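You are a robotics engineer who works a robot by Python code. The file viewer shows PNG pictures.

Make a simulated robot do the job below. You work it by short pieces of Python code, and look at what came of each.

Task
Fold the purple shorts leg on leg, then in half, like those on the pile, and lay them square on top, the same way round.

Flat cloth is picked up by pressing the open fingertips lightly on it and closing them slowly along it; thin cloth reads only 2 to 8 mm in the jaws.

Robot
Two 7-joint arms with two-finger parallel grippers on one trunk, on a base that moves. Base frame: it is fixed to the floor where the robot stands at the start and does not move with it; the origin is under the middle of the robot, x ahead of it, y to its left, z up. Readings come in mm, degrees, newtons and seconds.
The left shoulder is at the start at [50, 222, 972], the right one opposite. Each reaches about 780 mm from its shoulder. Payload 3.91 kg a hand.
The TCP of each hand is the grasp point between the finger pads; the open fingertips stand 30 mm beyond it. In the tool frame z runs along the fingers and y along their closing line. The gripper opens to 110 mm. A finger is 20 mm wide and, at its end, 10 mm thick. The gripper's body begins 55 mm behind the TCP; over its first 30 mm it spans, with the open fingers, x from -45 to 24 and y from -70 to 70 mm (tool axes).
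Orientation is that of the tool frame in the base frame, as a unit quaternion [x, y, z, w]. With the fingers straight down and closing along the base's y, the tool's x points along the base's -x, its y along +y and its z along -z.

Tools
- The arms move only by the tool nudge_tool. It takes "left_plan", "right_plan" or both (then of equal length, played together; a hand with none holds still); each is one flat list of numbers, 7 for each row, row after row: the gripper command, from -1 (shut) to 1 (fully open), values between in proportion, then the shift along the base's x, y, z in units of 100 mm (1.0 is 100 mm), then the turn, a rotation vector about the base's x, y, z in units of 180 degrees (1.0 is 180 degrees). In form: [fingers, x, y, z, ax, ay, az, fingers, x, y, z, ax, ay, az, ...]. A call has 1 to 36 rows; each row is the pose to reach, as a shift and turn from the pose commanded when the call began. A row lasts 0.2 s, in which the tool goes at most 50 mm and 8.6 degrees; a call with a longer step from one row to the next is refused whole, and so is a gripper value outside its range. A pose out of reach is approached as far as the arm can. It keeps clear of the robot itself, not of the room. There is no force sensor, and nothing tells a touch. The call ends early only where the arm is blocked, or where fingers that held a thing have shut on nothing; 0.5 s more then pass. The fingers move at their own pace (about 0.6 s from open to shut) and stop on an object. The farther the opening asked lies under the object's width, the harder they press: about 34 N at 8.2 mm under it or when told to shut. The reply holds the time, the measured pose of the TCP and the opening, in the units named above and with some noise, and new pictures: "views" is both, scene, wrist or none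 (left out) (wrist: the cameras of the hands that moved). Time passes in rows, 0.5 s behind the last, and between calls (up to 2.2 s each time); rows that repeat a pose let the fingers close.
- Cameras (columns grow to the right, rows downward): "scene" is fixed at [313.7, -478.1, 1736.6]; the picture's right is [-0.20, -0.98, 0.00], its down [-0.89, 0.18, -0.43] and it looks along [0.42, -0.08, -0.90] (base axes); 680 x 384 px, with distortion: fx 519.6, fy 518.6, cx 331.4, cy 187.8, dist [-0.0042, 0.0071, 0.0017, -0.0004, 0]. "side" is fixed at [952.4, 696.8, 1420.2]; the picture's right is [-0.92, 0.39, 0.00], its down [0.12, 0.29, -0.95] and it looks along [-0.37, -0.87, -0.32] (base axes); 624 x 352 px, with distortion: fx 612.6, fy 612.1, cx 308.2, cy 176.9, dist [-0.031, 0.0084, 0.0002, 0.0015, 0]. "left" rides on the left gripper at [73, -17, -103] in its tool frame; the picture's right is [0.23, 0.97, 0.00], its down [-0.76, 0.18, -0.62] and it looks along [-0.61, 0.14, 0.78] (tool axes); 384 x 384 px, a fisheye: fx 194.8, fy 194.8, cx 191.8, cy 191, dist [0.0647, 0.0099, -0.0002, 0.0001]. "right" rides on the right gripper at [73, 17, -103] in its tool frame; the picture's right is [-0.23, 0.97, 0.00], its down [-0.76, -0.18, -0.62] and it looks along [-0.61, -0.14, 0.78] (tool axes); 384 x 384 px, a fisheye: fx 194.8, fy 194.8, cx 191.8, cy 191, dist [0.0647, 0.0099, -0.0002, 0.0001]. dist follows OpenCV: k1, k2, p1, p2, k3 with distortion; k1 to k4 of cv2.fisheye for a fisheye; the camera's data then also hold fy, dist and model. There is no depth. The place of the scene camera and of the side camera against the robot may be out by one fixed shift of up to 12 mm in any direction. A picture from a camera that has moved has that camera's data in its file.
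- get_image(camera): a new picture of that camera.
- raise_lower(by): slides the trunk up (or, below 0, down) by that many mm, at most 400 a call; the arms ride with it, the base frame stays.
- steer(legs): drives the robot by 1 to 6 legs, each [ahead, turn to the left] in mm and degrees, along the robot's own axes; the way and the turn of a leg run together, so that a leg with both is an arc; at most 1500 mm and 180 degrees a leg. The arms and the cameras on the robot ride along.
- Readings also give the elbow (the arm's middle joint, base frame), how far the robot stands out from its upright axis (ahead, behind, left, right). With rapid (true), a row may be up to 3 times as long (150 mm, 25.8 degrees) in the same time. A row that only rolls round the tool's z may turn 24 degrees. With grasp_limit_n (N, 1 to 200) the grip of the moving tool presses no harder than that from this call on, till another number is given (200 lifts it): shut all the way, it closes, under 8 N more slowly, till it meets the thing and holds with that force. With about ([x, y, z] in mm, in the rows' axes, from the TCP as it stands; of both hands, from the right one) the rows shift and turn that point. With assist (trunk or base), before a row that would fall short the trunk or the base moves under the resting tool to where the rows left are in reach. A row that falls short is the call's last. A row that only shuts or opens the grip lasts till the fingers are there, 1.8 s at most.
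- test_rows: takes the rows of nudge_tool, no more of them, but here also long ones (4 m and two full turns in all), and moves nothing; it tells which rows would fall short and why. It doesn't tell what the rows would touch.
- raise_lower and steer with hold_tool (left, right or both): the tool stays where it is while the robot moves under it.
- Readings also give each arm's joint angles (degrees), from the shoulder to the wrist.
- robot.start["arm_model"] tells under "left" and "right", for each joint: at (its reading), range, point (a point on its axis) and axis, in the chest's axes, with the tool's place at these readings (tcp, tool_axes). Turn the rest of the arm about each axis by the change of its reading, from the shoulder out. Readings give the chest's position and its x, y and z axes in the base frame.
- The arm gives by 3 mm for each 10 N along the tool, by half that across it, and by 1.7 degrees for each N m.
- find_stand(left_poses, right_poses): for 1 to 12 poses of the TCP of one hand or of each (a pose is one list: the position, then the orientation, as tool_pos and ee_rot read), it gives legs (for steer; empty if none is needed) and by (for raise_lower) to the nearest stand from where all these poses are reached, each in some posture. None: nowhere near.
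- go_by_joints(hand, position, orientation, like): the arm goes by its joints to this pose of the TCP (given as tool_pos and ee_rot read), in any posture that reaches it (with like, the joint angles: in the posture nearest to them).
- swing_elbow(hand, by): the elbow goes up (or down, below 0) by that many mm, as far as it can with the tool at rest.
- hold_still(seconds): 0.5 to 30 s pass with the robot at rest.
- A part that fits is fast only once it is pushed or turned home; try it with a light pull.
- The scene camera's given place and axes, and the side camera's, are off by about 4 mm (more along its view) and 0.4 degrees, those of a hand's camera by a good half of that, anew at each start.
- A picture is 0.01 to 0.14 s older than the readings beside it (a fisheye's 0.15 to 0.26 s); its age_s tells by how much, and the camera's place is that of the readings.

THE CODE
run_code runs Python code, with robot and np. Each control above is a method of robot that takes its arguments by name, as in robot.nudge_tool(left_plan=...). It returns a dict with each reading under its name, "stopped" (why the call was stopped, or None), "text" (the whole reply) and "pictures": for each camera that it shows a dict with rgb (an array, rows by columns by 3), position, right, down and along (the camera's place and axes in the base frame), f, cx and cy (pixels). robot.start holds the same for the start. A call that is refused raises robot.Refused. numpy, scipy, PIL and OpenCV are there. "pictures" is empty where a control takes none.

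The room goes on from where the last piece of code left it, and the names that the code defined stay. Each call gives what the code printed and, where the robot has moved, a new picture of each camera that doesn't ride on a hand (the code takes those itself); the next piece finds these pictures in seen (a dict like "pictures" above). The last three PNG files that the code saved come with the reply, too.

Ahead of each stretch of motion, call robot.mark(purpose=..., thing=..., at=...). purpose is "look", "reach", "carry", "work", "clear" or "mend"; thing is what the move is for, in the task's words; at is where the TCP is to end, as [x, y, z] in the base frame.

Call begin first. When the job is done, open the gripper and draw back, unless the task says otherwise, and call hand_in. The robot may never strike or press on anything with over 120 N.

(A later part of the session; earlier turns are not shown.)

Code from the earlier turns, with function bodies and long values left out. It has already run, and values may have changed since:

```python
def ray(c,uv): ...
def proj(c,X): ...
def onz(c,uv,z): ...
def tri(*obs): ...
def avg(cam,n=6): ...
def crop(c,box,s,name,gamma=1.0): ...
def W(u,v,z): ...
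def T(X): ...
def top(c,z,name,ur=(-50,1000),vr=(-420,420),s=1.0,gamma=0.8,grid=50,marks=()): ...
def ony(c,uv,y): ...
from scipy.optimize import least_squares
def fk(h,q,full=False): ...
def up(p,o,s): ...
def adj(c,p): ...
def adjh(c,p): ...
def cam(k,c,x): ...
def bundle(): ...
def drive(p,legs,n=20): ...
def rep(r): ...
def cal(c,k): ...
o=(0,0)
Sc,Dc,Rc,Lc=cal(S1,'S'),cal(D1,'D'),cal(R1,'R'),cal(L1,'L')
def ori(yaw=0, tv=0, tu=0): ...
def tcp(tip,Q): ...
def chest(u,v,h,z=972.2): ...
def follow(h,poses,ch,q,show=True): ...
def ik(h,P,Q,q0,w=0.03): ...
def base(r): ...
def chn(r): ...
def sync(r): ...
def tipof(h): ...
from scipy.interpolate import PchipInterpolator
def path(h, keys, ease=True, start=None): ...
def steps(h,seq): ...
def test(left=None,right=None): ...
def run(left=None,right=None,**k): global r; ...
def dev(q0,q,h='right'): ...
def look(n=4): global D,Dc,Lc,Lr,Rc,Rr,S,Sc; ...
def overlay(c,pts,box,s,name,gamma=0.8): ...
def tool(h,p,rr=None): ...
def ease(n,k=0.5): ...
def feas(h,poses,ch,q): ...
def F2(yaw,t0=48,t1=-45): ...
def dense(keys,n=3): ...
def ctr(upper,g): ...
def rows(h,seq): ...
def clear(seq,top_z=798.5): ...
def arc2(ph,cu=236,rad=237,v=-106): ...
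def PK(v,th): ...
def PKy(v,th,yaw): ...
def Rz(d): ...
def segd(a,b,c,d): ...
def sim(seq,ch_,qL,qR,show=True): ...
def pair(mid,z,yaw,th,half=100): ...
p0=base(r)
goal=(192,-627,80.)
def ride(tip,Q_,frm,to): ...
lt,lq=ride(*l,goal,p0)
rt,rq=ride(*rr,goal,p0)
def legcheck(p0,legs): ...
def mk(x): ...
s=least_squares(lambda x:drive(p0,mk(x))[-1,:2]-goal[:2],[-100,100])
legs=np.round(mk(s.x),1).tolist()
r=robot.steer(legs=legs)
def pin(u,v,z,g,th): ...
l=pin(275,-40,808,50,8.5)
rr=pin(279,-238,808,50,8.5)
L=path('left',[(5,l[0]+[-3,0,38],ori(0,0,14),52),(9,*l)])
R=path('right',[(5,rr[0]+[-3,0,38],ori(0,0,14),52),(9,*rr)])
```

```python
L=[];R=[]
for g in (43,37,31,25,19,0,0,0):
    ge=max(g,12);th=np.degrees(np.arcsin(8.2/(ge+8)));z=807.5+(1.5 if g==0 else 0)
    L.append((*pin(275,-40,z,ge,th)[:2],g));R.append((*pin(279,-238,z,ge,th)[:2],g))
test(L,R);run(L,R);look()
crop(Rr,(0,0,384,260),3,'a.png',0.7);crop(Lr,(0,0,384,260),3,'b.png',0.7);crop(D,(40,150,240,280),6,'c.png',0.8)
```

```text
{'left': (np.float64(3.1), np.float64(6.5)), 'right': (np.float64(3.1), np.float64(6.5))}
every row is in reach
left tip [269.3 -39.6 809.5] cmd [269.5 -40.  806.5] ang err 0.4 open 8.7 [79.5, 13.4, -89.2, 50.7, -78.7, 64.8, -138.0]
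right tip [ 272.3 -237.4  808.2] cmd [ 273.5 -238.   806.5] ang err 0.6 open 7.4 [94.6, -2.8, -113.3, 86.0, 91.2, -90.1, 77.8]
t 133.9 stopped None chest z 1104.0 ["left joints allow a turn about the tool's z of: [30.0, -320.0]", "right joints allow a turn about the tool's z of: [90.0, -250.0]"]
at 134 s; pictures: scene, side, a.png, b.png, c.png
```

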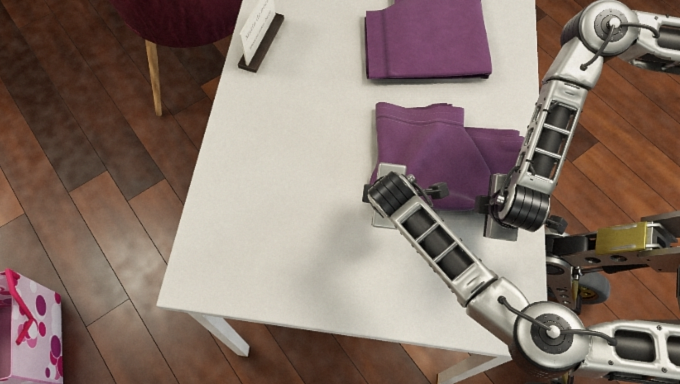

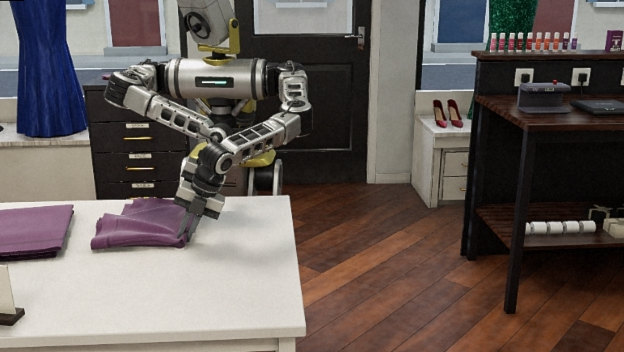

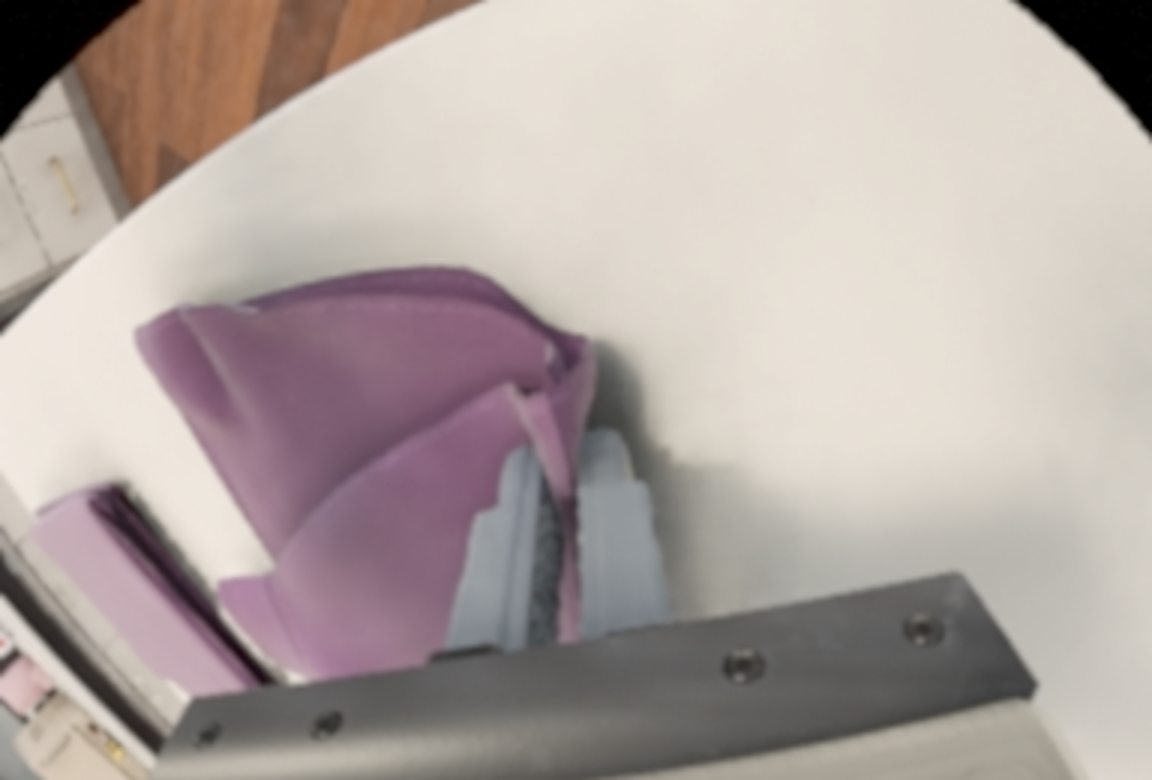

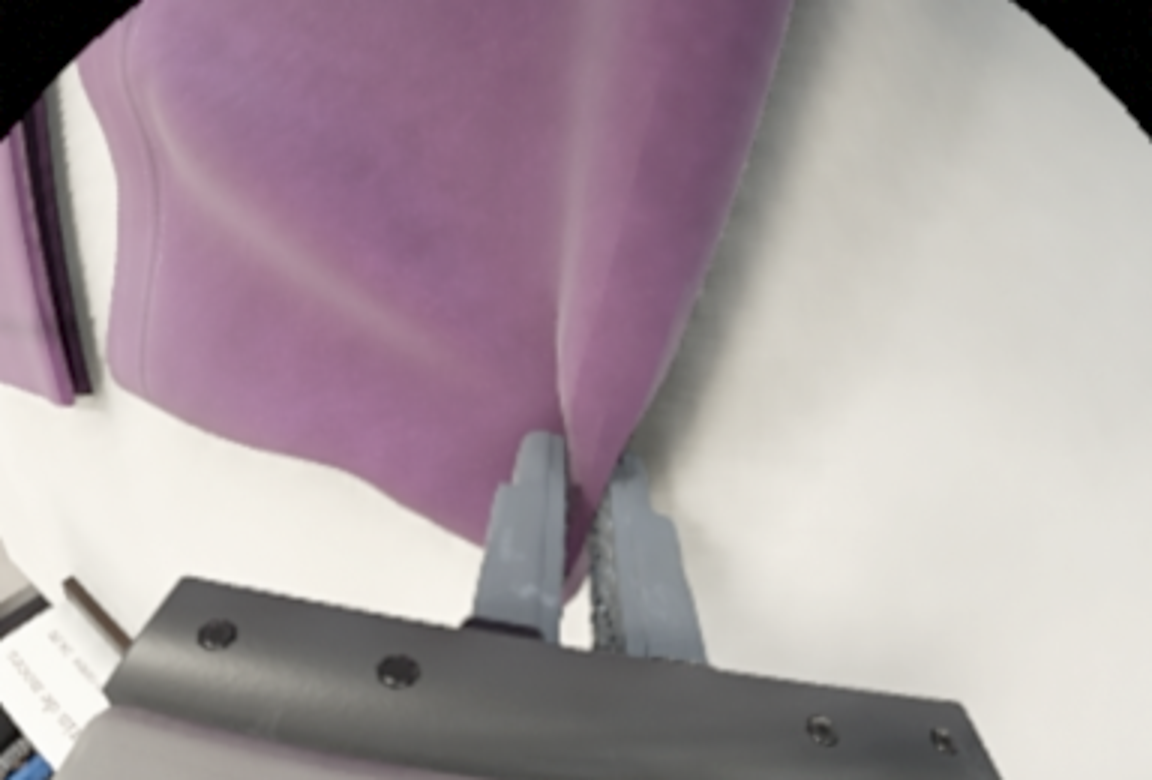

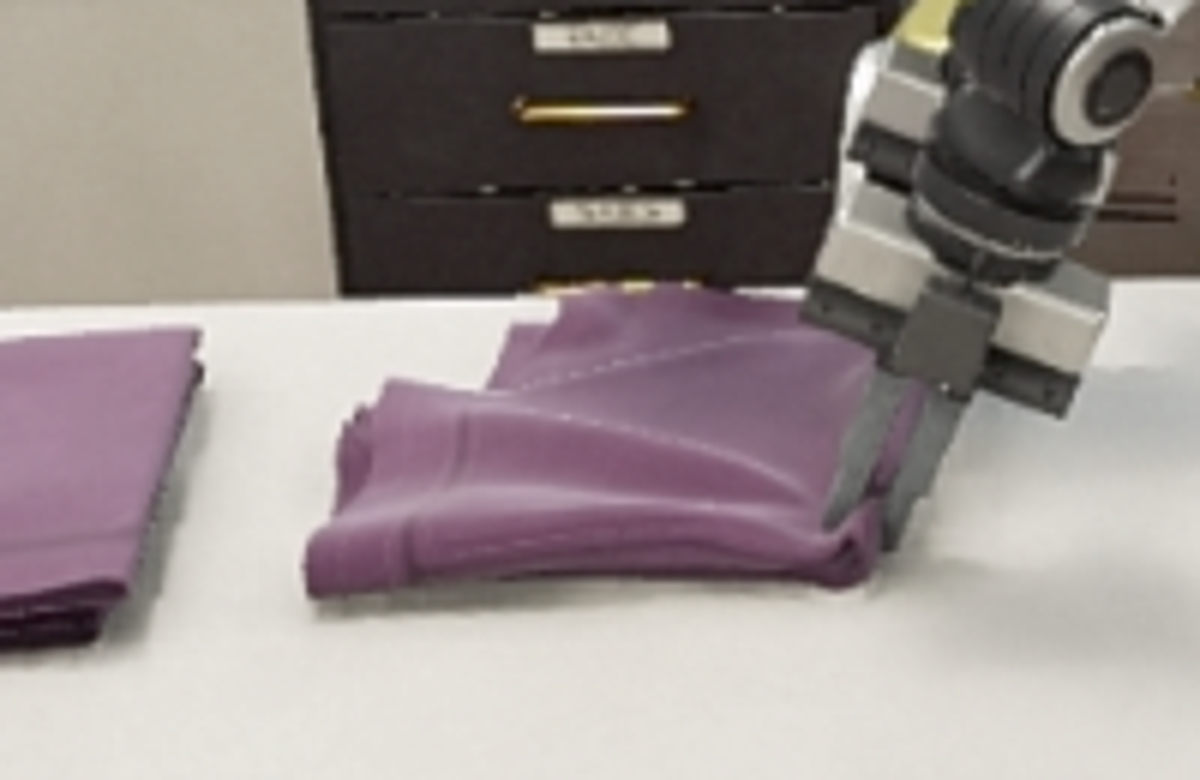

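```python
def pairpath(keys,ease=True):
    # keys: (row, mid, z, yaw, th)
    k0=PAIR;ts=[0]+[k[0] for k in keys];V=np.array([k0]+[[*k[1],*k[2:]] for k in keys],float);f=PchipInterpolator(ts,V);n=ts[-1];x=np.arange(1,n+1)/n
    if ease: x=0.6*x+0.4*(3*x*x-2*x**3)
    L=[];R=[]
    for a in f(x*n):
        l,rr=pair(a[:2],a[2],a[3],a[4],99);L.append((*l,0));R.append((*rr,0))
    return L,R,list(V[-1])
PAIR=[271.5,-139,807,0,24]
L,R,nx=pairpath([(5,(285,-143),890,0,24),(11,(300,-158),1000,6,14)])
test(L,R)
robot.mark(purpose='carry',thing='folded purple shorts, onto the pile',at=tcp((613,-195,840),Rz(98)@ori(0,0,50)).round().tolist())
run(L,R);PAIR=nx;look()
crop(Rr,(0,0,384,260),3,'a.png',0.7);crop(S,(320,60,560,260),5,'b.png',0.7);crop(D,(60,110,260,270),6,'c.png',0.8)
```

```text
{'left': (np.float64(21.7), np.float64(2.6)), 'right': (np.float64(22.2), np.float64(2.6))}
every row is in reach
left tip [ 290.3  -59.5 1000.1] cmd [ 289.7  -59.5 1000. ] ang err 0.3 open 7.8 [101.2, 5.7, -87.8, 48.4, -76.5, 87.7, -120.6]
right tip [ 310.9 -256.2  999.8] cmd [ 310.3 -256.5 1000. ] ang err 0.3 open 7.1 [113.5, 16.1, -95.1, 100.7, 107.0, -100.6, 67.2]
t 136.7 stopped None chest z 1103.4 ["left joints allow a turn about the tool's z of: [50.0, -300.0]", "right joints allow a turn about the tool's z of: [140.0, -240.0]"]
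at 137 s; pictures: scene, side, a.png, b.png, c.png
```

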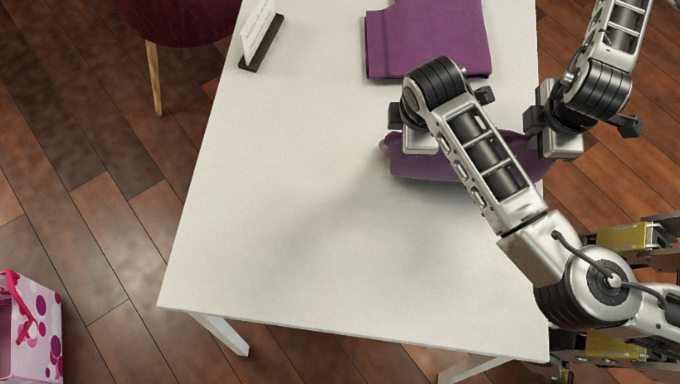

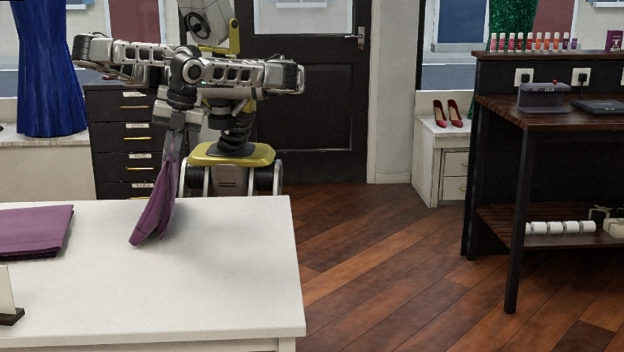

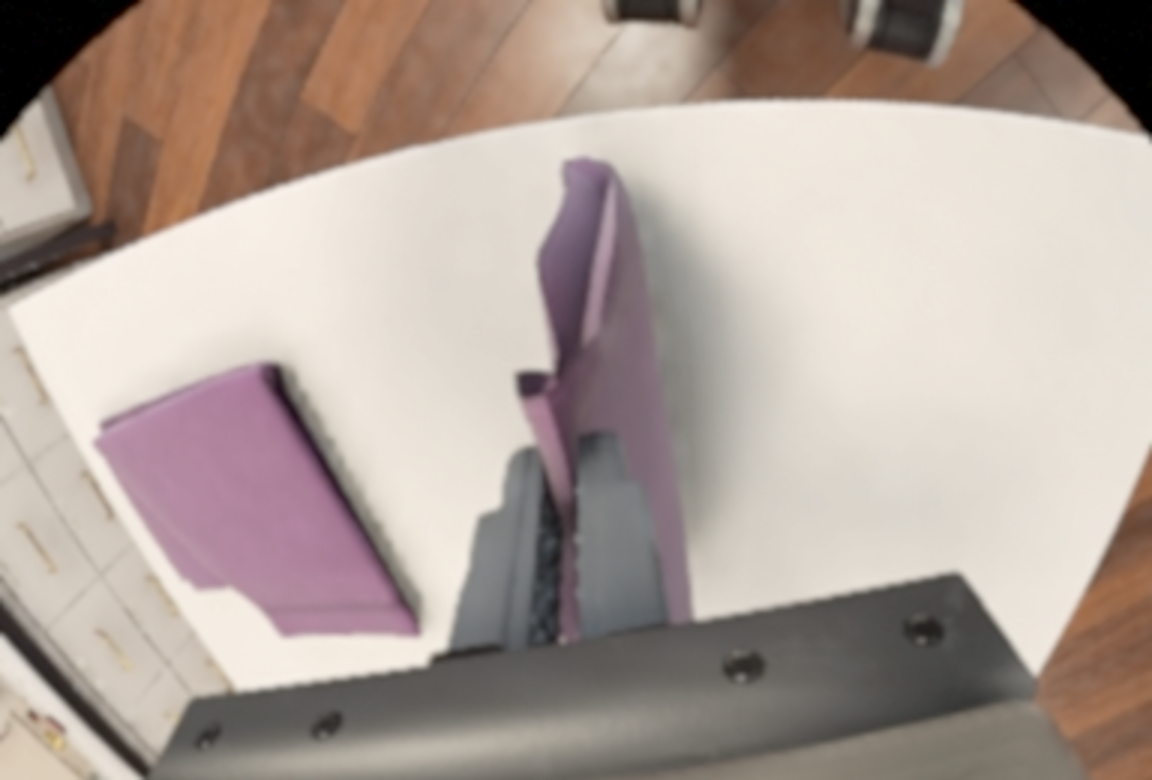

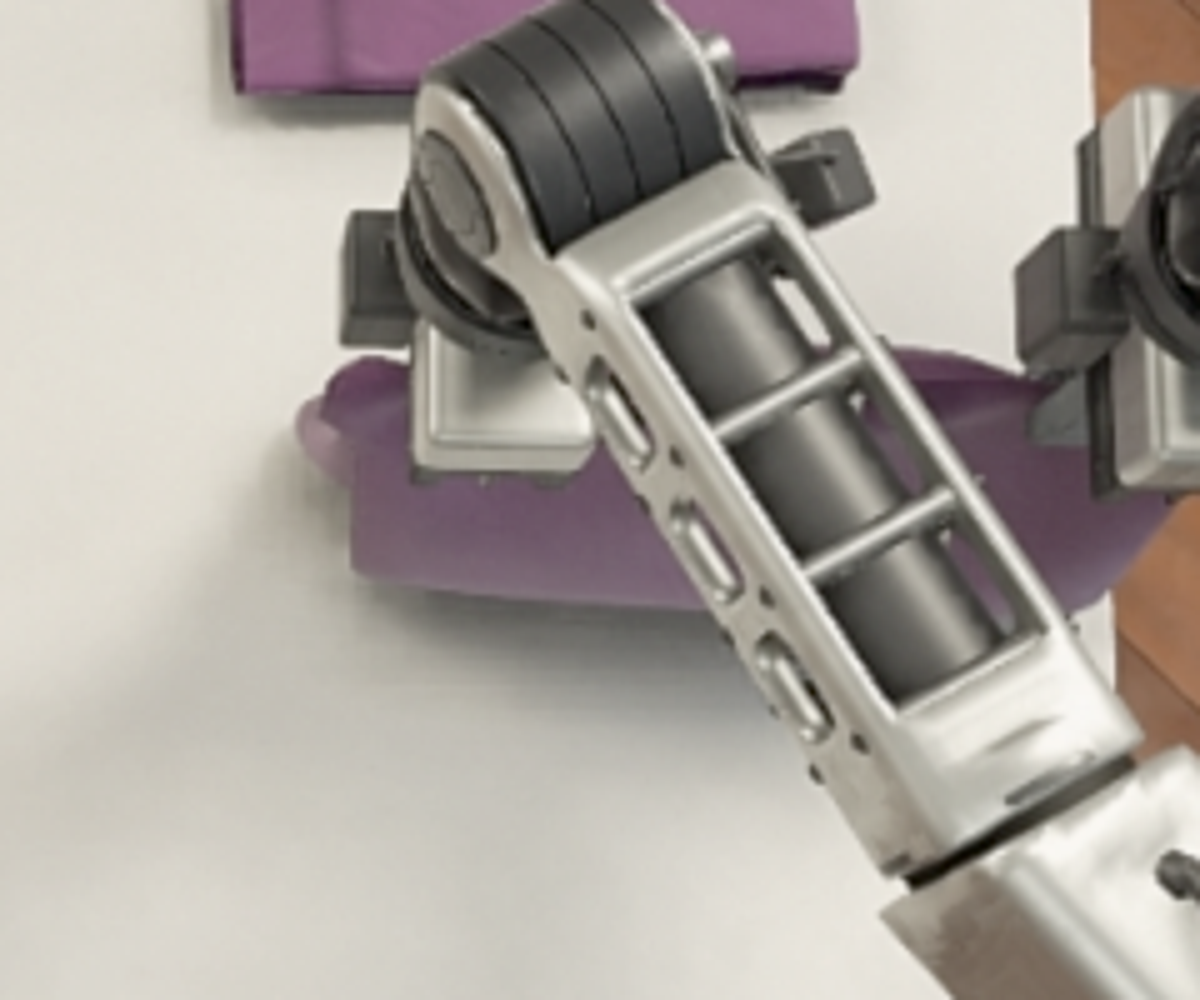

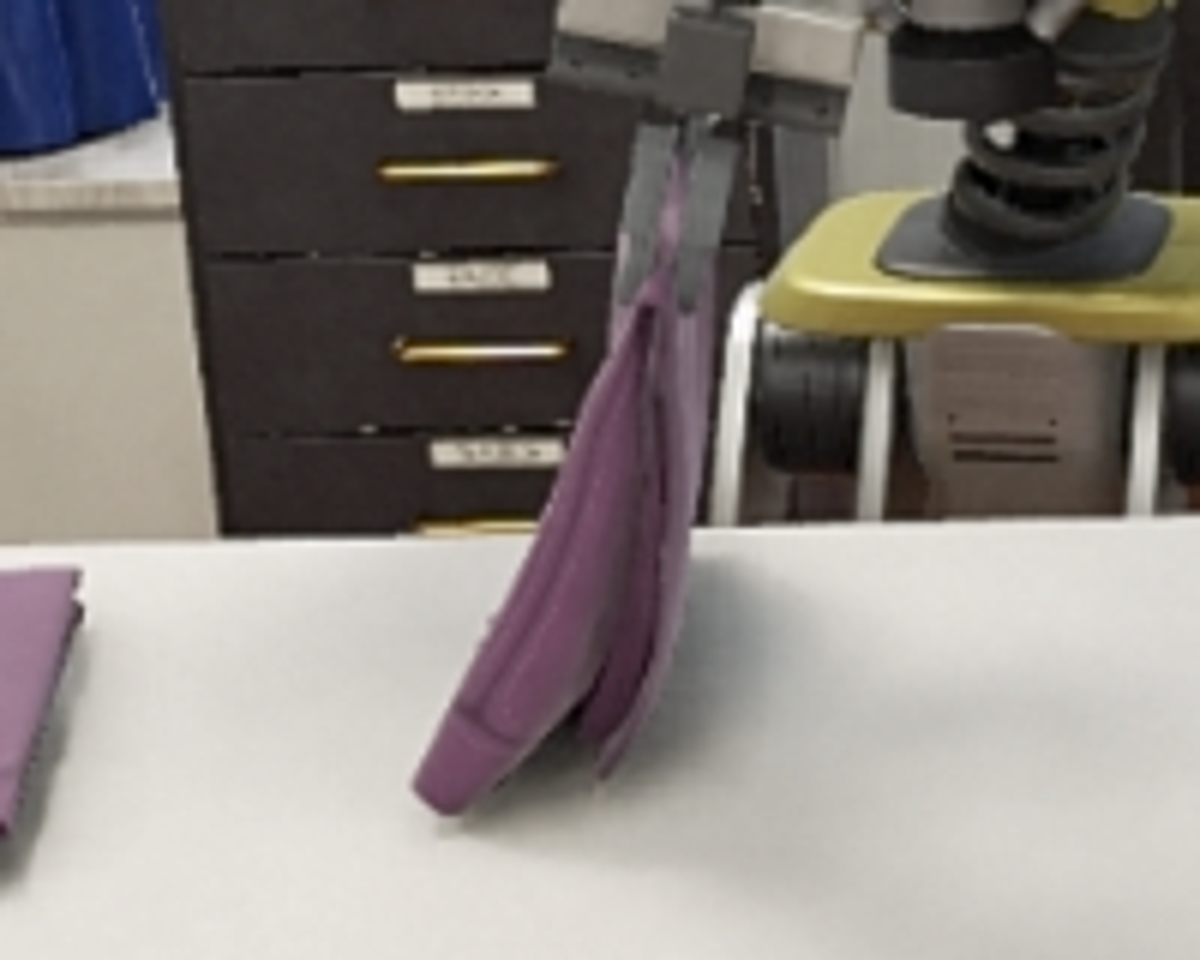

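```python
PY=97.8;bb=np.array([np.sin(np.radians(PY)),-np.cos(np.radians(PY))]);ss=np.array([np.cos(np.radians(PY)),np.sin(np.radians(PY))]);P0=np.array([578.,-240.])
def pm(s,b=134): return tuple(P0+b*bb+s*ss)
print(bb,ss,pm(41),pm(235))
lay=[(pm(235),1065,26),(pm(205),1018,30),(pm(150),975,40),(pm(90),910,50),(pm(41),840,58)]
for st in ((690,-650,92,1103),(660,-640,88,1103),(690,-690,92,1103)):
    print(st);sim([pair(m,z,PY,th,99) for m,z,th in lay],chest(*st),[115,20,-100,60,-70,85,-50],[110,20,-95,70,100,-90,-50])
L,R,nx=pairpath([(5,(295,-168),1068,20,12),(11,(283,-176),1088,50,14),(18,(268,-180),1090,85,20)])
test(L,R)
p0=base(r);goal=(680,-655,91.)
def mk(x): return [[-130,-60],[x[0],x[2]],[x[1],goal[2]-p0[2]+60-x[2]]]
s=least_squares(lambda x:np.r_[drive(p0,mk(x))[-1,:2]-goal[:2],x[1]-200],[400,200,-30]);legs=np.round(mk(s.x),1).tolist();print(legs);legcheck(p0,legs)
```

```text
[0.99074784 0.13571557] [-0.13571557  0.99074784] (np.float64(705.195872153367), np.float64(-181.19345183447405)) (np.float64(678.8670511011119), np.float64(11.011629216986023))
(690, -650, 92, 1103)
[ 581.   -2. 1065.] 0 [ 112.    8. -101.   49.  -87.   81.  -44.] | 0 [108.  11. -92.  44.  89. -80. -62.] gap 198
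[ 585.  -32. 1018.] 0 [ 109.   17. -100.   72.  -98.   77.  -28.] | 0 [103.  23. -92.  70.  80. -75. -47.] gap 198
[592. -87. 975.] 0 [ 107.   25. -103.   99. -116.   76.   -4.] | 0 [ 97.  36. -91. 100.  61. -72. -27.] gap 198
[ 600. -146.  910.] 0 [ 103.   23. -114.  118. -138.   81.   21.] | 0 [ 81.  45. -91. 121.  32. -73. -10.] gap 198
[ 607. -195.  840.] 0 [  99.   11. -131.  122. -153.   90.   46.] | 0 [ 59.  48. -90. 128.   1. -75.  -3.] gap 198
(660, -640, 88, 1103)
[ 581.   -2. 1065.] 0 [ 114.   13. -102.   57.  -88.   82.  -36.] | 0 [108.  10. -92.  44.  90. -80. -65.] gap 198
[ 585.  -32. 1018.] 0 [ 111.   20. -102.   78.  -98.   78.  -21.] | 0 [103.  22. -91.  70.  81. -74. -50.] gap 198
[592. -87. 975.] 0 [ 109.   25. -105.  103. -115.   78.    2.] | 0 [ 96.  36. -90. 100.  61. -70. -31.] gap 198
[ 600. -146.  910.] 0 [ 106.   21. -116.  119. -135.   84.   28.] | 0 [ 80.  46. -89. 121.  33. -71. -15.] gap 198
[ 607. -195.  840.] 0 [ 100.    6. -132.  123. -147.   94.   52.] | 0 [ 58.  50. -89. 128.   1. -70.  -6.] gap 198
(690, -690, 92, 1103)
[ 581.   -2. 1065.] 0 [107.  -9. -97.  12. -89.  81. -63.] | 7 [106.  -6. -88.   8.  88. -79. -82.] gap 199
[ 585.  -32. 1018.] 0 [106.  11. -98.  57. -98.  76. -37.] | 0 [101.  16. -88.  54.  80. -74. -57.] gap 198
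[592. -87. 975.] 0 [ 104.   22. -102.   89. -116.   73.  -11.] | 0 [ 94.  32. -88.  89.  61. -70. -34.] gap 198
[ 600. -146.  910.] 0 [ 101.   23. -112.  109. -138.   77.   15.] | 0 [ 79.  42. -87. 112.  34. -69. -17.] gap 198
[ 607. -195.  840.] 0 [  97.   14. -127.  115. -154.   85.   39.] | 0 [ 60.  46. -87. 120.   5. -70.  -7.] gap 198
{'left': (np.float64(15.1), np.float64(6.5)), 'right': (np.float64(14.6), np.float64(6.5))}
every row is in reach
[[-130.0, -60.0], [436.7, -46.7], [200.0, 117.2]]
[ 184. -658.   65.] 1 | [ 167. -686.   50.] 30 | [ 143. -708.   35.] 74 | [ 115. -723.   20.] 101 | [ 220. -695.    9.] 96 | [ 329. -690.   -3.] 51 | [ 437. -706.  -15.] 185 | [ 539. -745.  -26.] 237 | [ 587. -755.    3.] 116 | [ 635. -740.   32.] 212 | [ 668. -703.   62.] 209 | [ 680. -655.   91.] 94 |
at 137 s; pictures: scene, side
```

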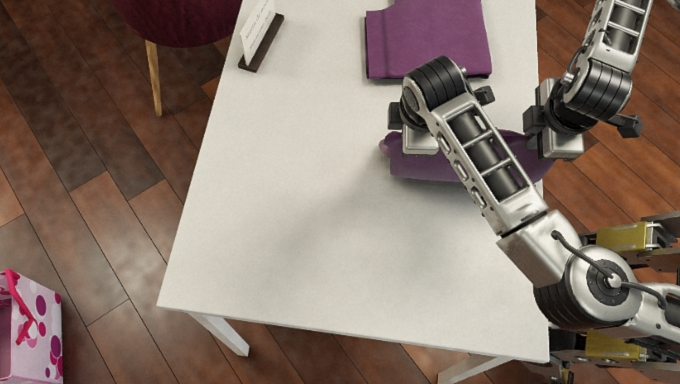

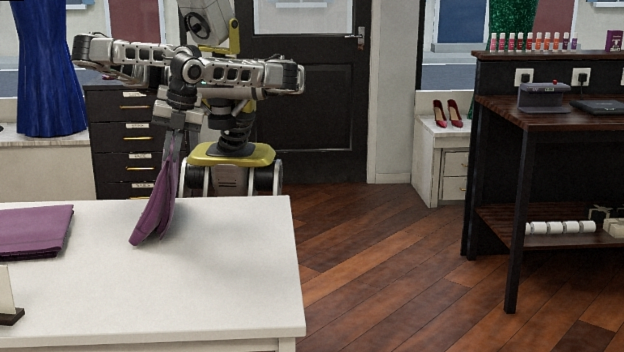

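```python
goal=(675,-645,90.)
def mk(x): return [[-230,x[1]],[x[0],0],[250,goal[2]-p0[2]-x[1]]]
s=least_squares(lambda x:drive(p0,mk(x))[-1,:2]-goal[:2],[400,-70]);legs=np.round(mk(s.x),1).tolist();print(legs);legcheck(p0,legs);print()
run(L,R);PAIR=nx;look(2)
crop(D,(120,90,320,250),6,'c.png',0.8)
```

```text
[[-230.0, -85.2], [484.5, 0.0], [250.0, 94.8]]
[ 174. -681.   59.] 7 | [ 136. -724.   38.] 76 | [  85. -750.   17.] 122 | [  28. -756.   -5.] 131 | [ 149. -766.   -5.] 131 | [ 270. -776.   -5.] 131 | [ 391. -786.   -5.] 131 | [ 511. -796.   -5.] 204 | [ 573. -788.   19.] 227 | [ 626. -757.   43.] 260 | [ 662. -706.   66.] 211 | [ 675. -645.   90.] 88 | 
left tip [ 169.6 -170.9 1089.9] cmd [ 169.4 -171.4 1090. ] ang err 0.5 open 7.4 [124.8, 31.4, -94.6, 102.9, -77.3, 91.7, -15.0]
right tip [ 366.6 -189.  1089.8] cmd [ 366.6 -188.6 1090. ] ang err 0.3 open 6.8 [118.0, 32.0, -87.5, 100.5, 98.5, -94.0, -25.1]
t 141.7 stopped None chest z 1103.3 ["left joints allow a turn about the tool's z of: [150.0, -190.0]", "right joints allow a turn about the tool's z of: [200.0, -140.0]"]
at 142 s; pictures: scene, side, c.png
```

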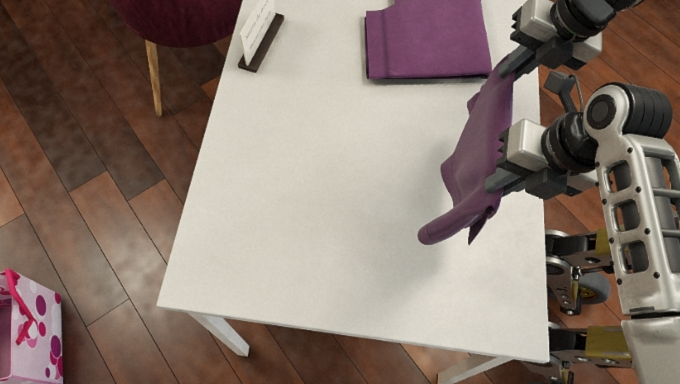

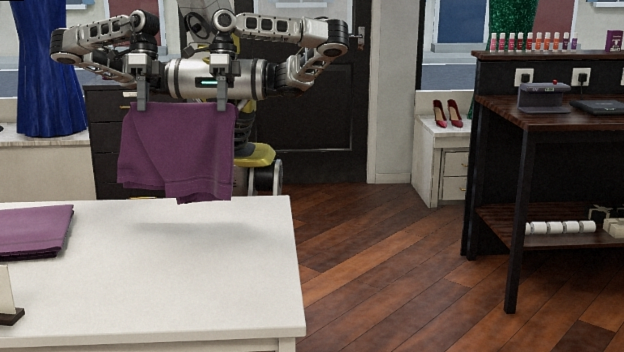

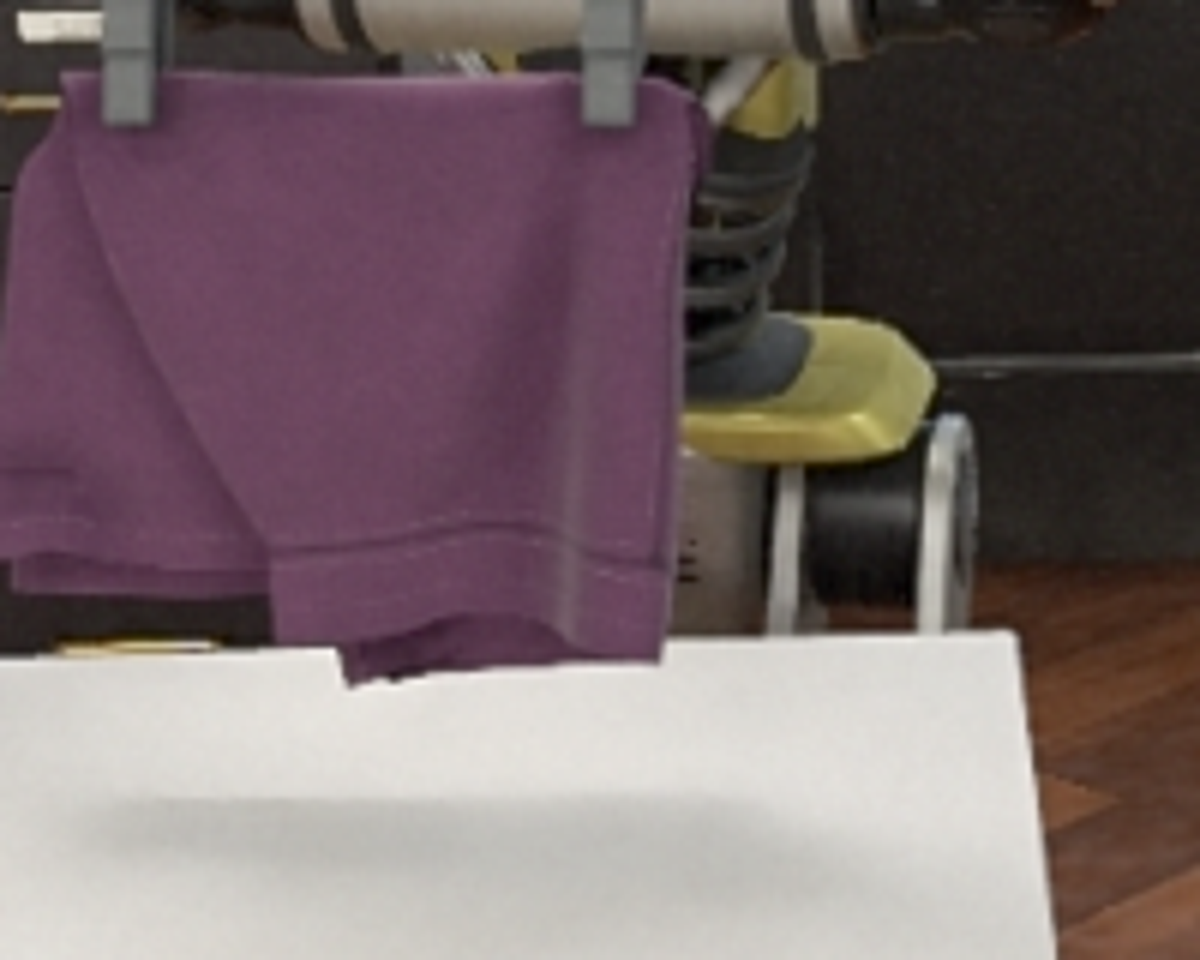

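```python
def mk(x): return [[-45,0],[-150,x[1]],[x[0],0],[250,goal[2]-p0[2]-x[1]]]
s=least_squares(lambda x:drive(p0,mk(x))[-1,:2]-goal[:2],[400,-70]);legs=np.round(mk(s.x),1).tolist();print(legs);legcheck(p0,legs);print()
robot.mark(purpose='carry',thing='folded purple shorts, onto the pile',at=tcp((607,-195,840),Rz(98)@ori(0,0,55)).round().tolist())
r=robot.steer(legs=legs);rep(r);print(r['text'][-100:]);sync(r)
look(3)
crop(Rr,(0,0,384,260),3,'a.png',0.7);crop(Lr,(0,0,384,260),3,'b.png',0.7);crop(D,(0,90,200,280),5,'c.png',0.8)
```

```text
[[-45.0, 0.0], [-150.0, -85.7], [434.4, 0.0], [250.0, 95.3]]
[ 192. -638.   80.] 48 | [ 190. -649.   80.] 59 | [ 188. -660.   80.] 70 | [ 186. -671.   80.] 81 | [ 173. -706.   59.] 29 | [ 149. -734.   38.] 93 | [ 115. -751.   16.] 132 | [  78. -755.   -5.] 125 | [ 186. -765.   -5.] 125 | [ 295. -775.   -5.] 125 | [ 403. -785.   -5.] 128 | [ 511. -795.   -5.] 206 | [ 572. -788.   19.] 225 | [ 626. -756.   42.] 259 | [ 662. -706.   66.] 210 | [ 675. -645.   90.] 88 | 
t 153.3 stopped None
left [ 600.6 -204.8 1118. ] open 7.1 q [124.7, 31.4, -94.6, 102.9, -77.4, 91.8, -14.5] elbow [ 337.5 -368.7 1253. ]
right [ 798.4 -193.  1118.2] open 6.8 q [117.8, 32.1, -87.3, 100.4, 98.5, -94.1, -25.1] elbow [1061. -365. 1227.]
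chest [ 693.5 -642.1 1103.3] heading 89.2 [490.0, 290.0, 420.0, 420.0]
axes: [[0.3363, 0.9418, -0.0001], [-0.9418, 0.3363, 0.0001], [0.0002, 0.0001, 1.0]]
cut short: leg 4
at 154 s; pictures: scene, side, a.png, b.png, c.png
```

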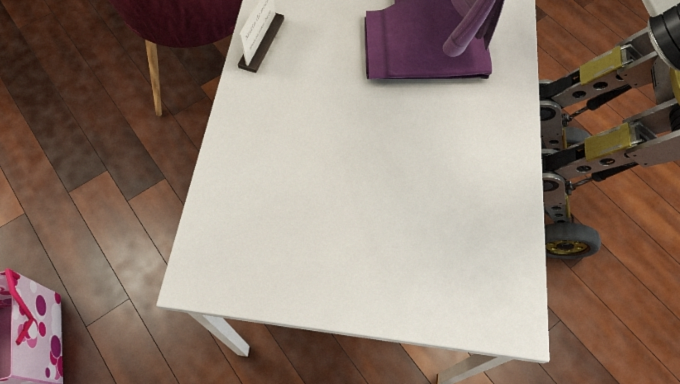

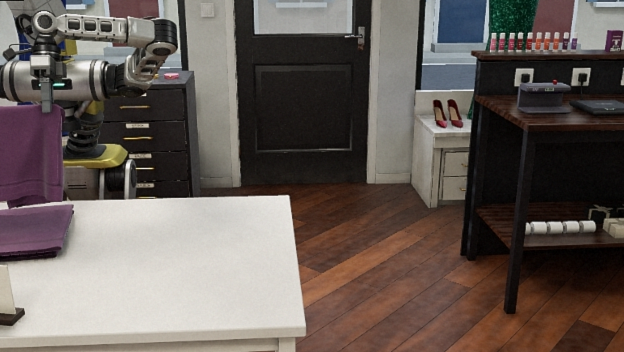

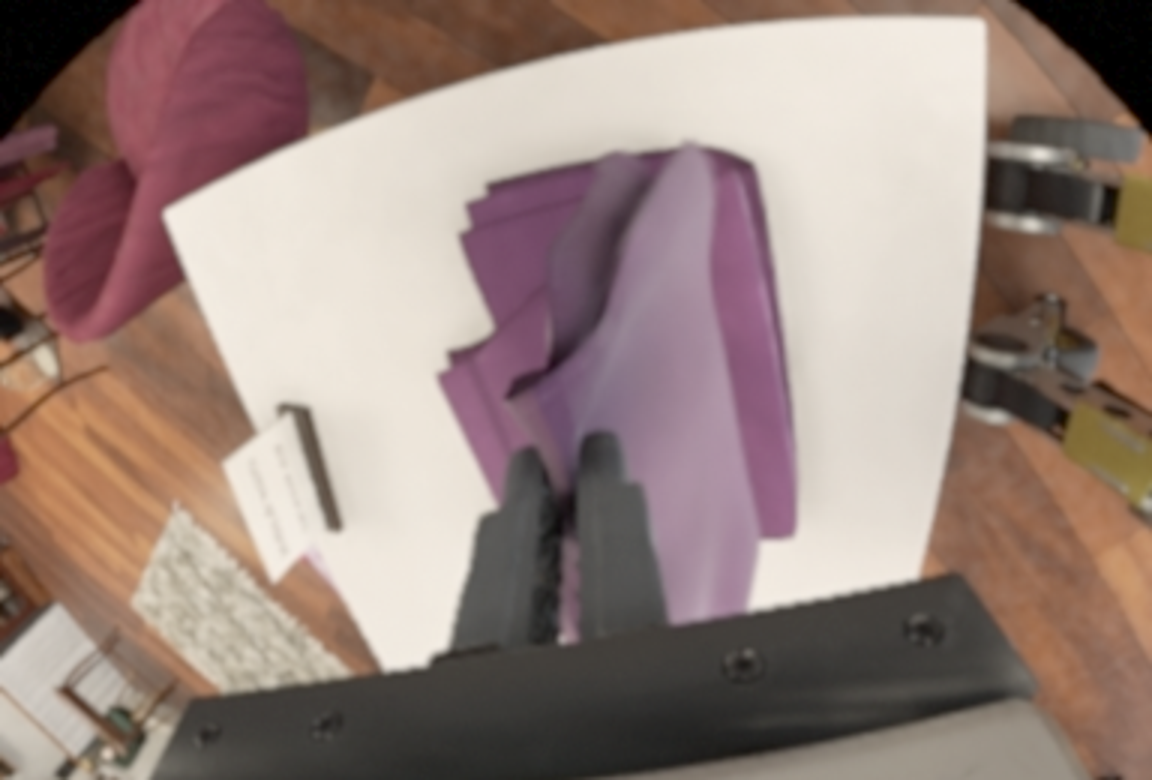

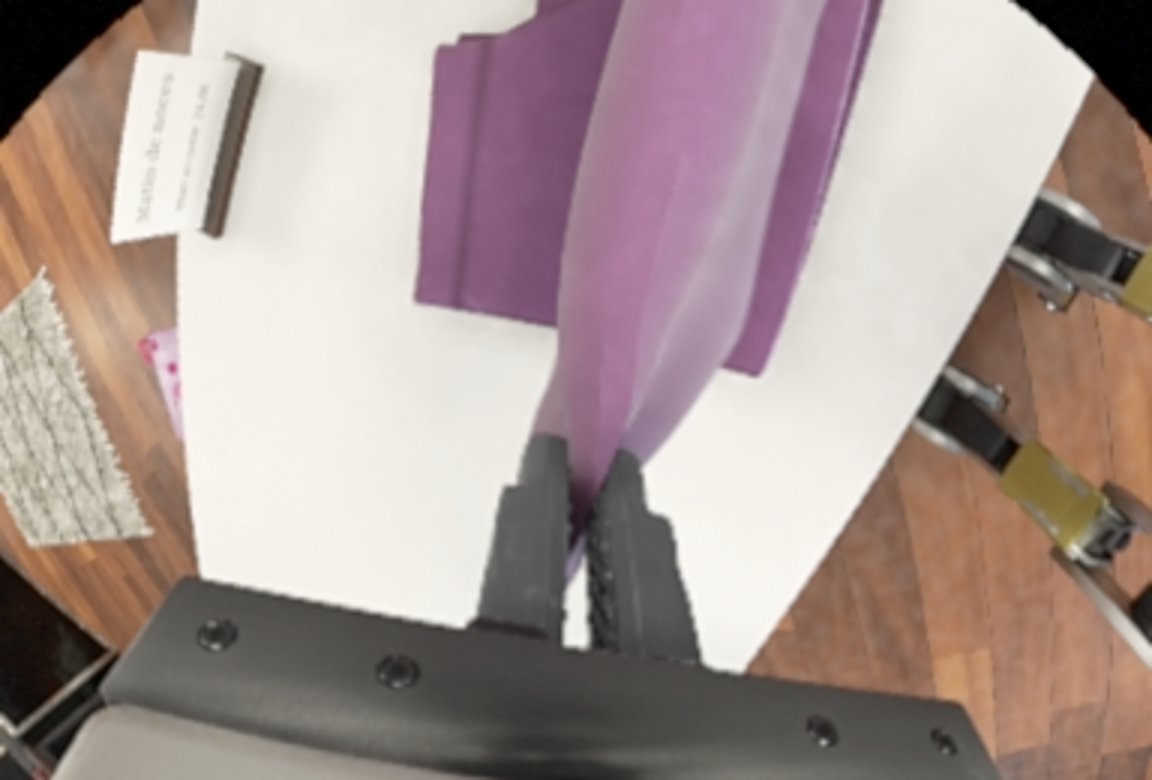

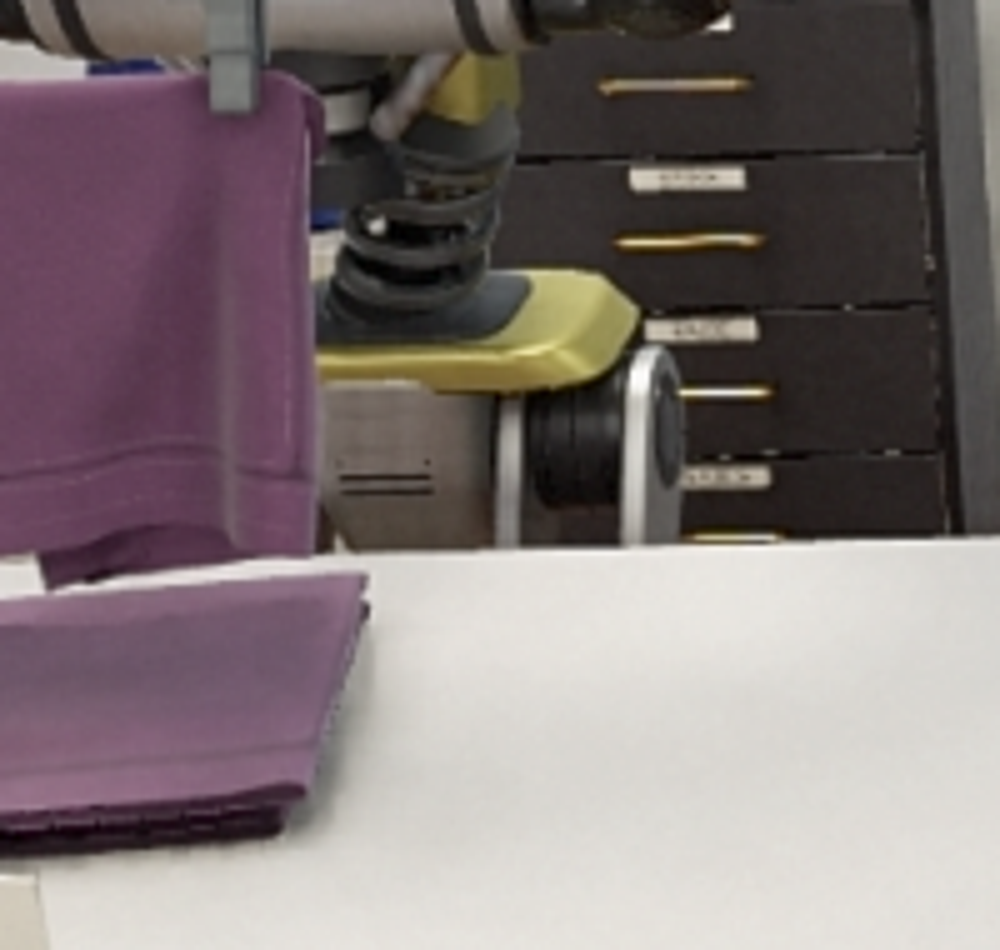

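```python
def sb(p): d=np.array(p)[...,:2]-P0;return np.stack([d@ss,d@bb],-1).round()
for n,ob in (('nose centre',[(Lc,up((760,377),o,3)),(Rc,up((795,537),o,3))]),('waist outer',[(Lc,up((437,46),o,3)),(Rc,up((437,373),o,3))])):
    X,e=tri(*ob);print(n,T(X),sb(T(X)),e)
print('waist centre',sb(T(onz(Lc,[up((416,301),o,3)],821))),'nose outer',sb(T(onz(Rc,[up((752,163),o,3)],818))),'hem outer',sb(T(onz(Rc,[up((461,236),o,3)],816))))
tl,tr=tipof('left'),tipof('right');mid=(tl+tr)/2;yaw=np.degrees(np.arctan2(tr[1]-tl[1],tr[0]-tl[0]))+90
PAIR=[mid[0],mid[1],mid[2],yaw,20];print(PAIR,sb(mid))
keys=[(6,pm(165),1088,96.5,23),(12,pm(250),1074,PY,25),(15,pm(238),1044,PY,27),(18,pm(205),1010,PY,31),(22,pm(150),965,PY,39),(26,pm(90),905,PY,48),(31,pm(36),846,PY,55)]
L,R,nx=pairpath(keys,ease=False);test(L,R)
```

```text
nose centre [ 582.2 -237.4  828.7] [2. 5.] [array([0.1, 0. ]), array([-0.1,  0. ])]
waist outer [724.   52.6 820.2] [270. 184.] [array([0.4, 0.1]), array([-0.4,  0.1])]
waist centre [[268.  -5.]] nose outer [[ -7. 276.]] hem outer [[202. 282.]]
[np.float64(698.8), np.float64(-188.7), np.float64(1089.9), np.float64(93.41400338089565), 20] [ 34. 127.]
{'left': (np.float64(23.6), np.float64(2.4)), 'right': (np.float64(25.9), np.float64(2.4))}
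every row is in reach
at 156 s; pictures: scene, side
```

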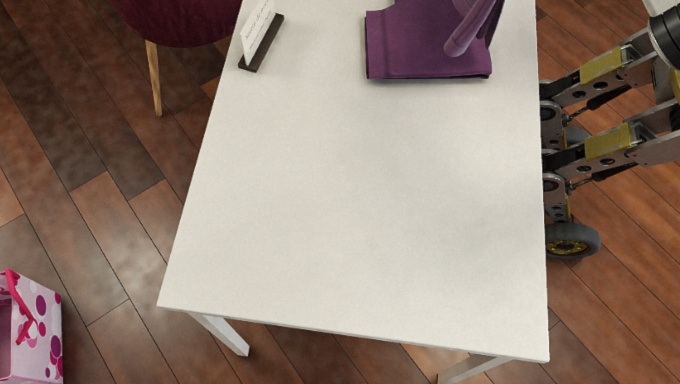

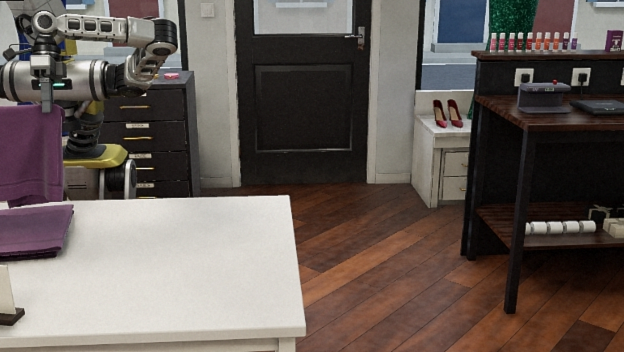

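```python
robot.mark(purpose='carry',thing='folded purple shorts, onto the pile',at=tcp(L[-1][0],L[-1][1]).round().tolist())
keys=[(7,pm(165),1088,96.5,23),(13,pm(250),1074,PY,25),(16,pm(238),1045,PY,27),(19,pm(205),1012,PY,31),(23,pm(165),978,PY,37)]
L,R,nx=pairpath(keys);test(L,R);run(L,R);PAIR=nx;look(3)
crop(Rr,(0,0,384,260),3,'a.png',0.7);crop(S,(300,0,540,130),5,'b.png',0.7);crop(D,(0,120,160,280),6,'c.png',0.8)
```

```text
{'left': (np.float64(21.4), np.float64(1.5)), 'right': (np.float64(22.6), np.float64(1.5))}
every row is in reach
left tip [590.4 -71.9 977.8] cmd [590.3 -71.8 978. ] ang err 0.4 open 7.1 [111.9, 27.8, -108.5, 98.6, -109.0, 72.3, -6.5]
right tip [786.4 -43.9 977.3] cmd [786.5 -44.9 978. ] ang err 0.3 open 6.8 [102.6, 28.6, -97.8, 91.2, 69.6, -67.4, -29.9]
t 162.4 stopped None chest z 1103.2 ["left joints allow a turn about the tool's z of: [170.0, -210.0]", "right joints allow a turn about the tool's z of: [260.0, -140.0]"]
at 163 s; pictures: scene, side, a.png, b.png, c.png
```

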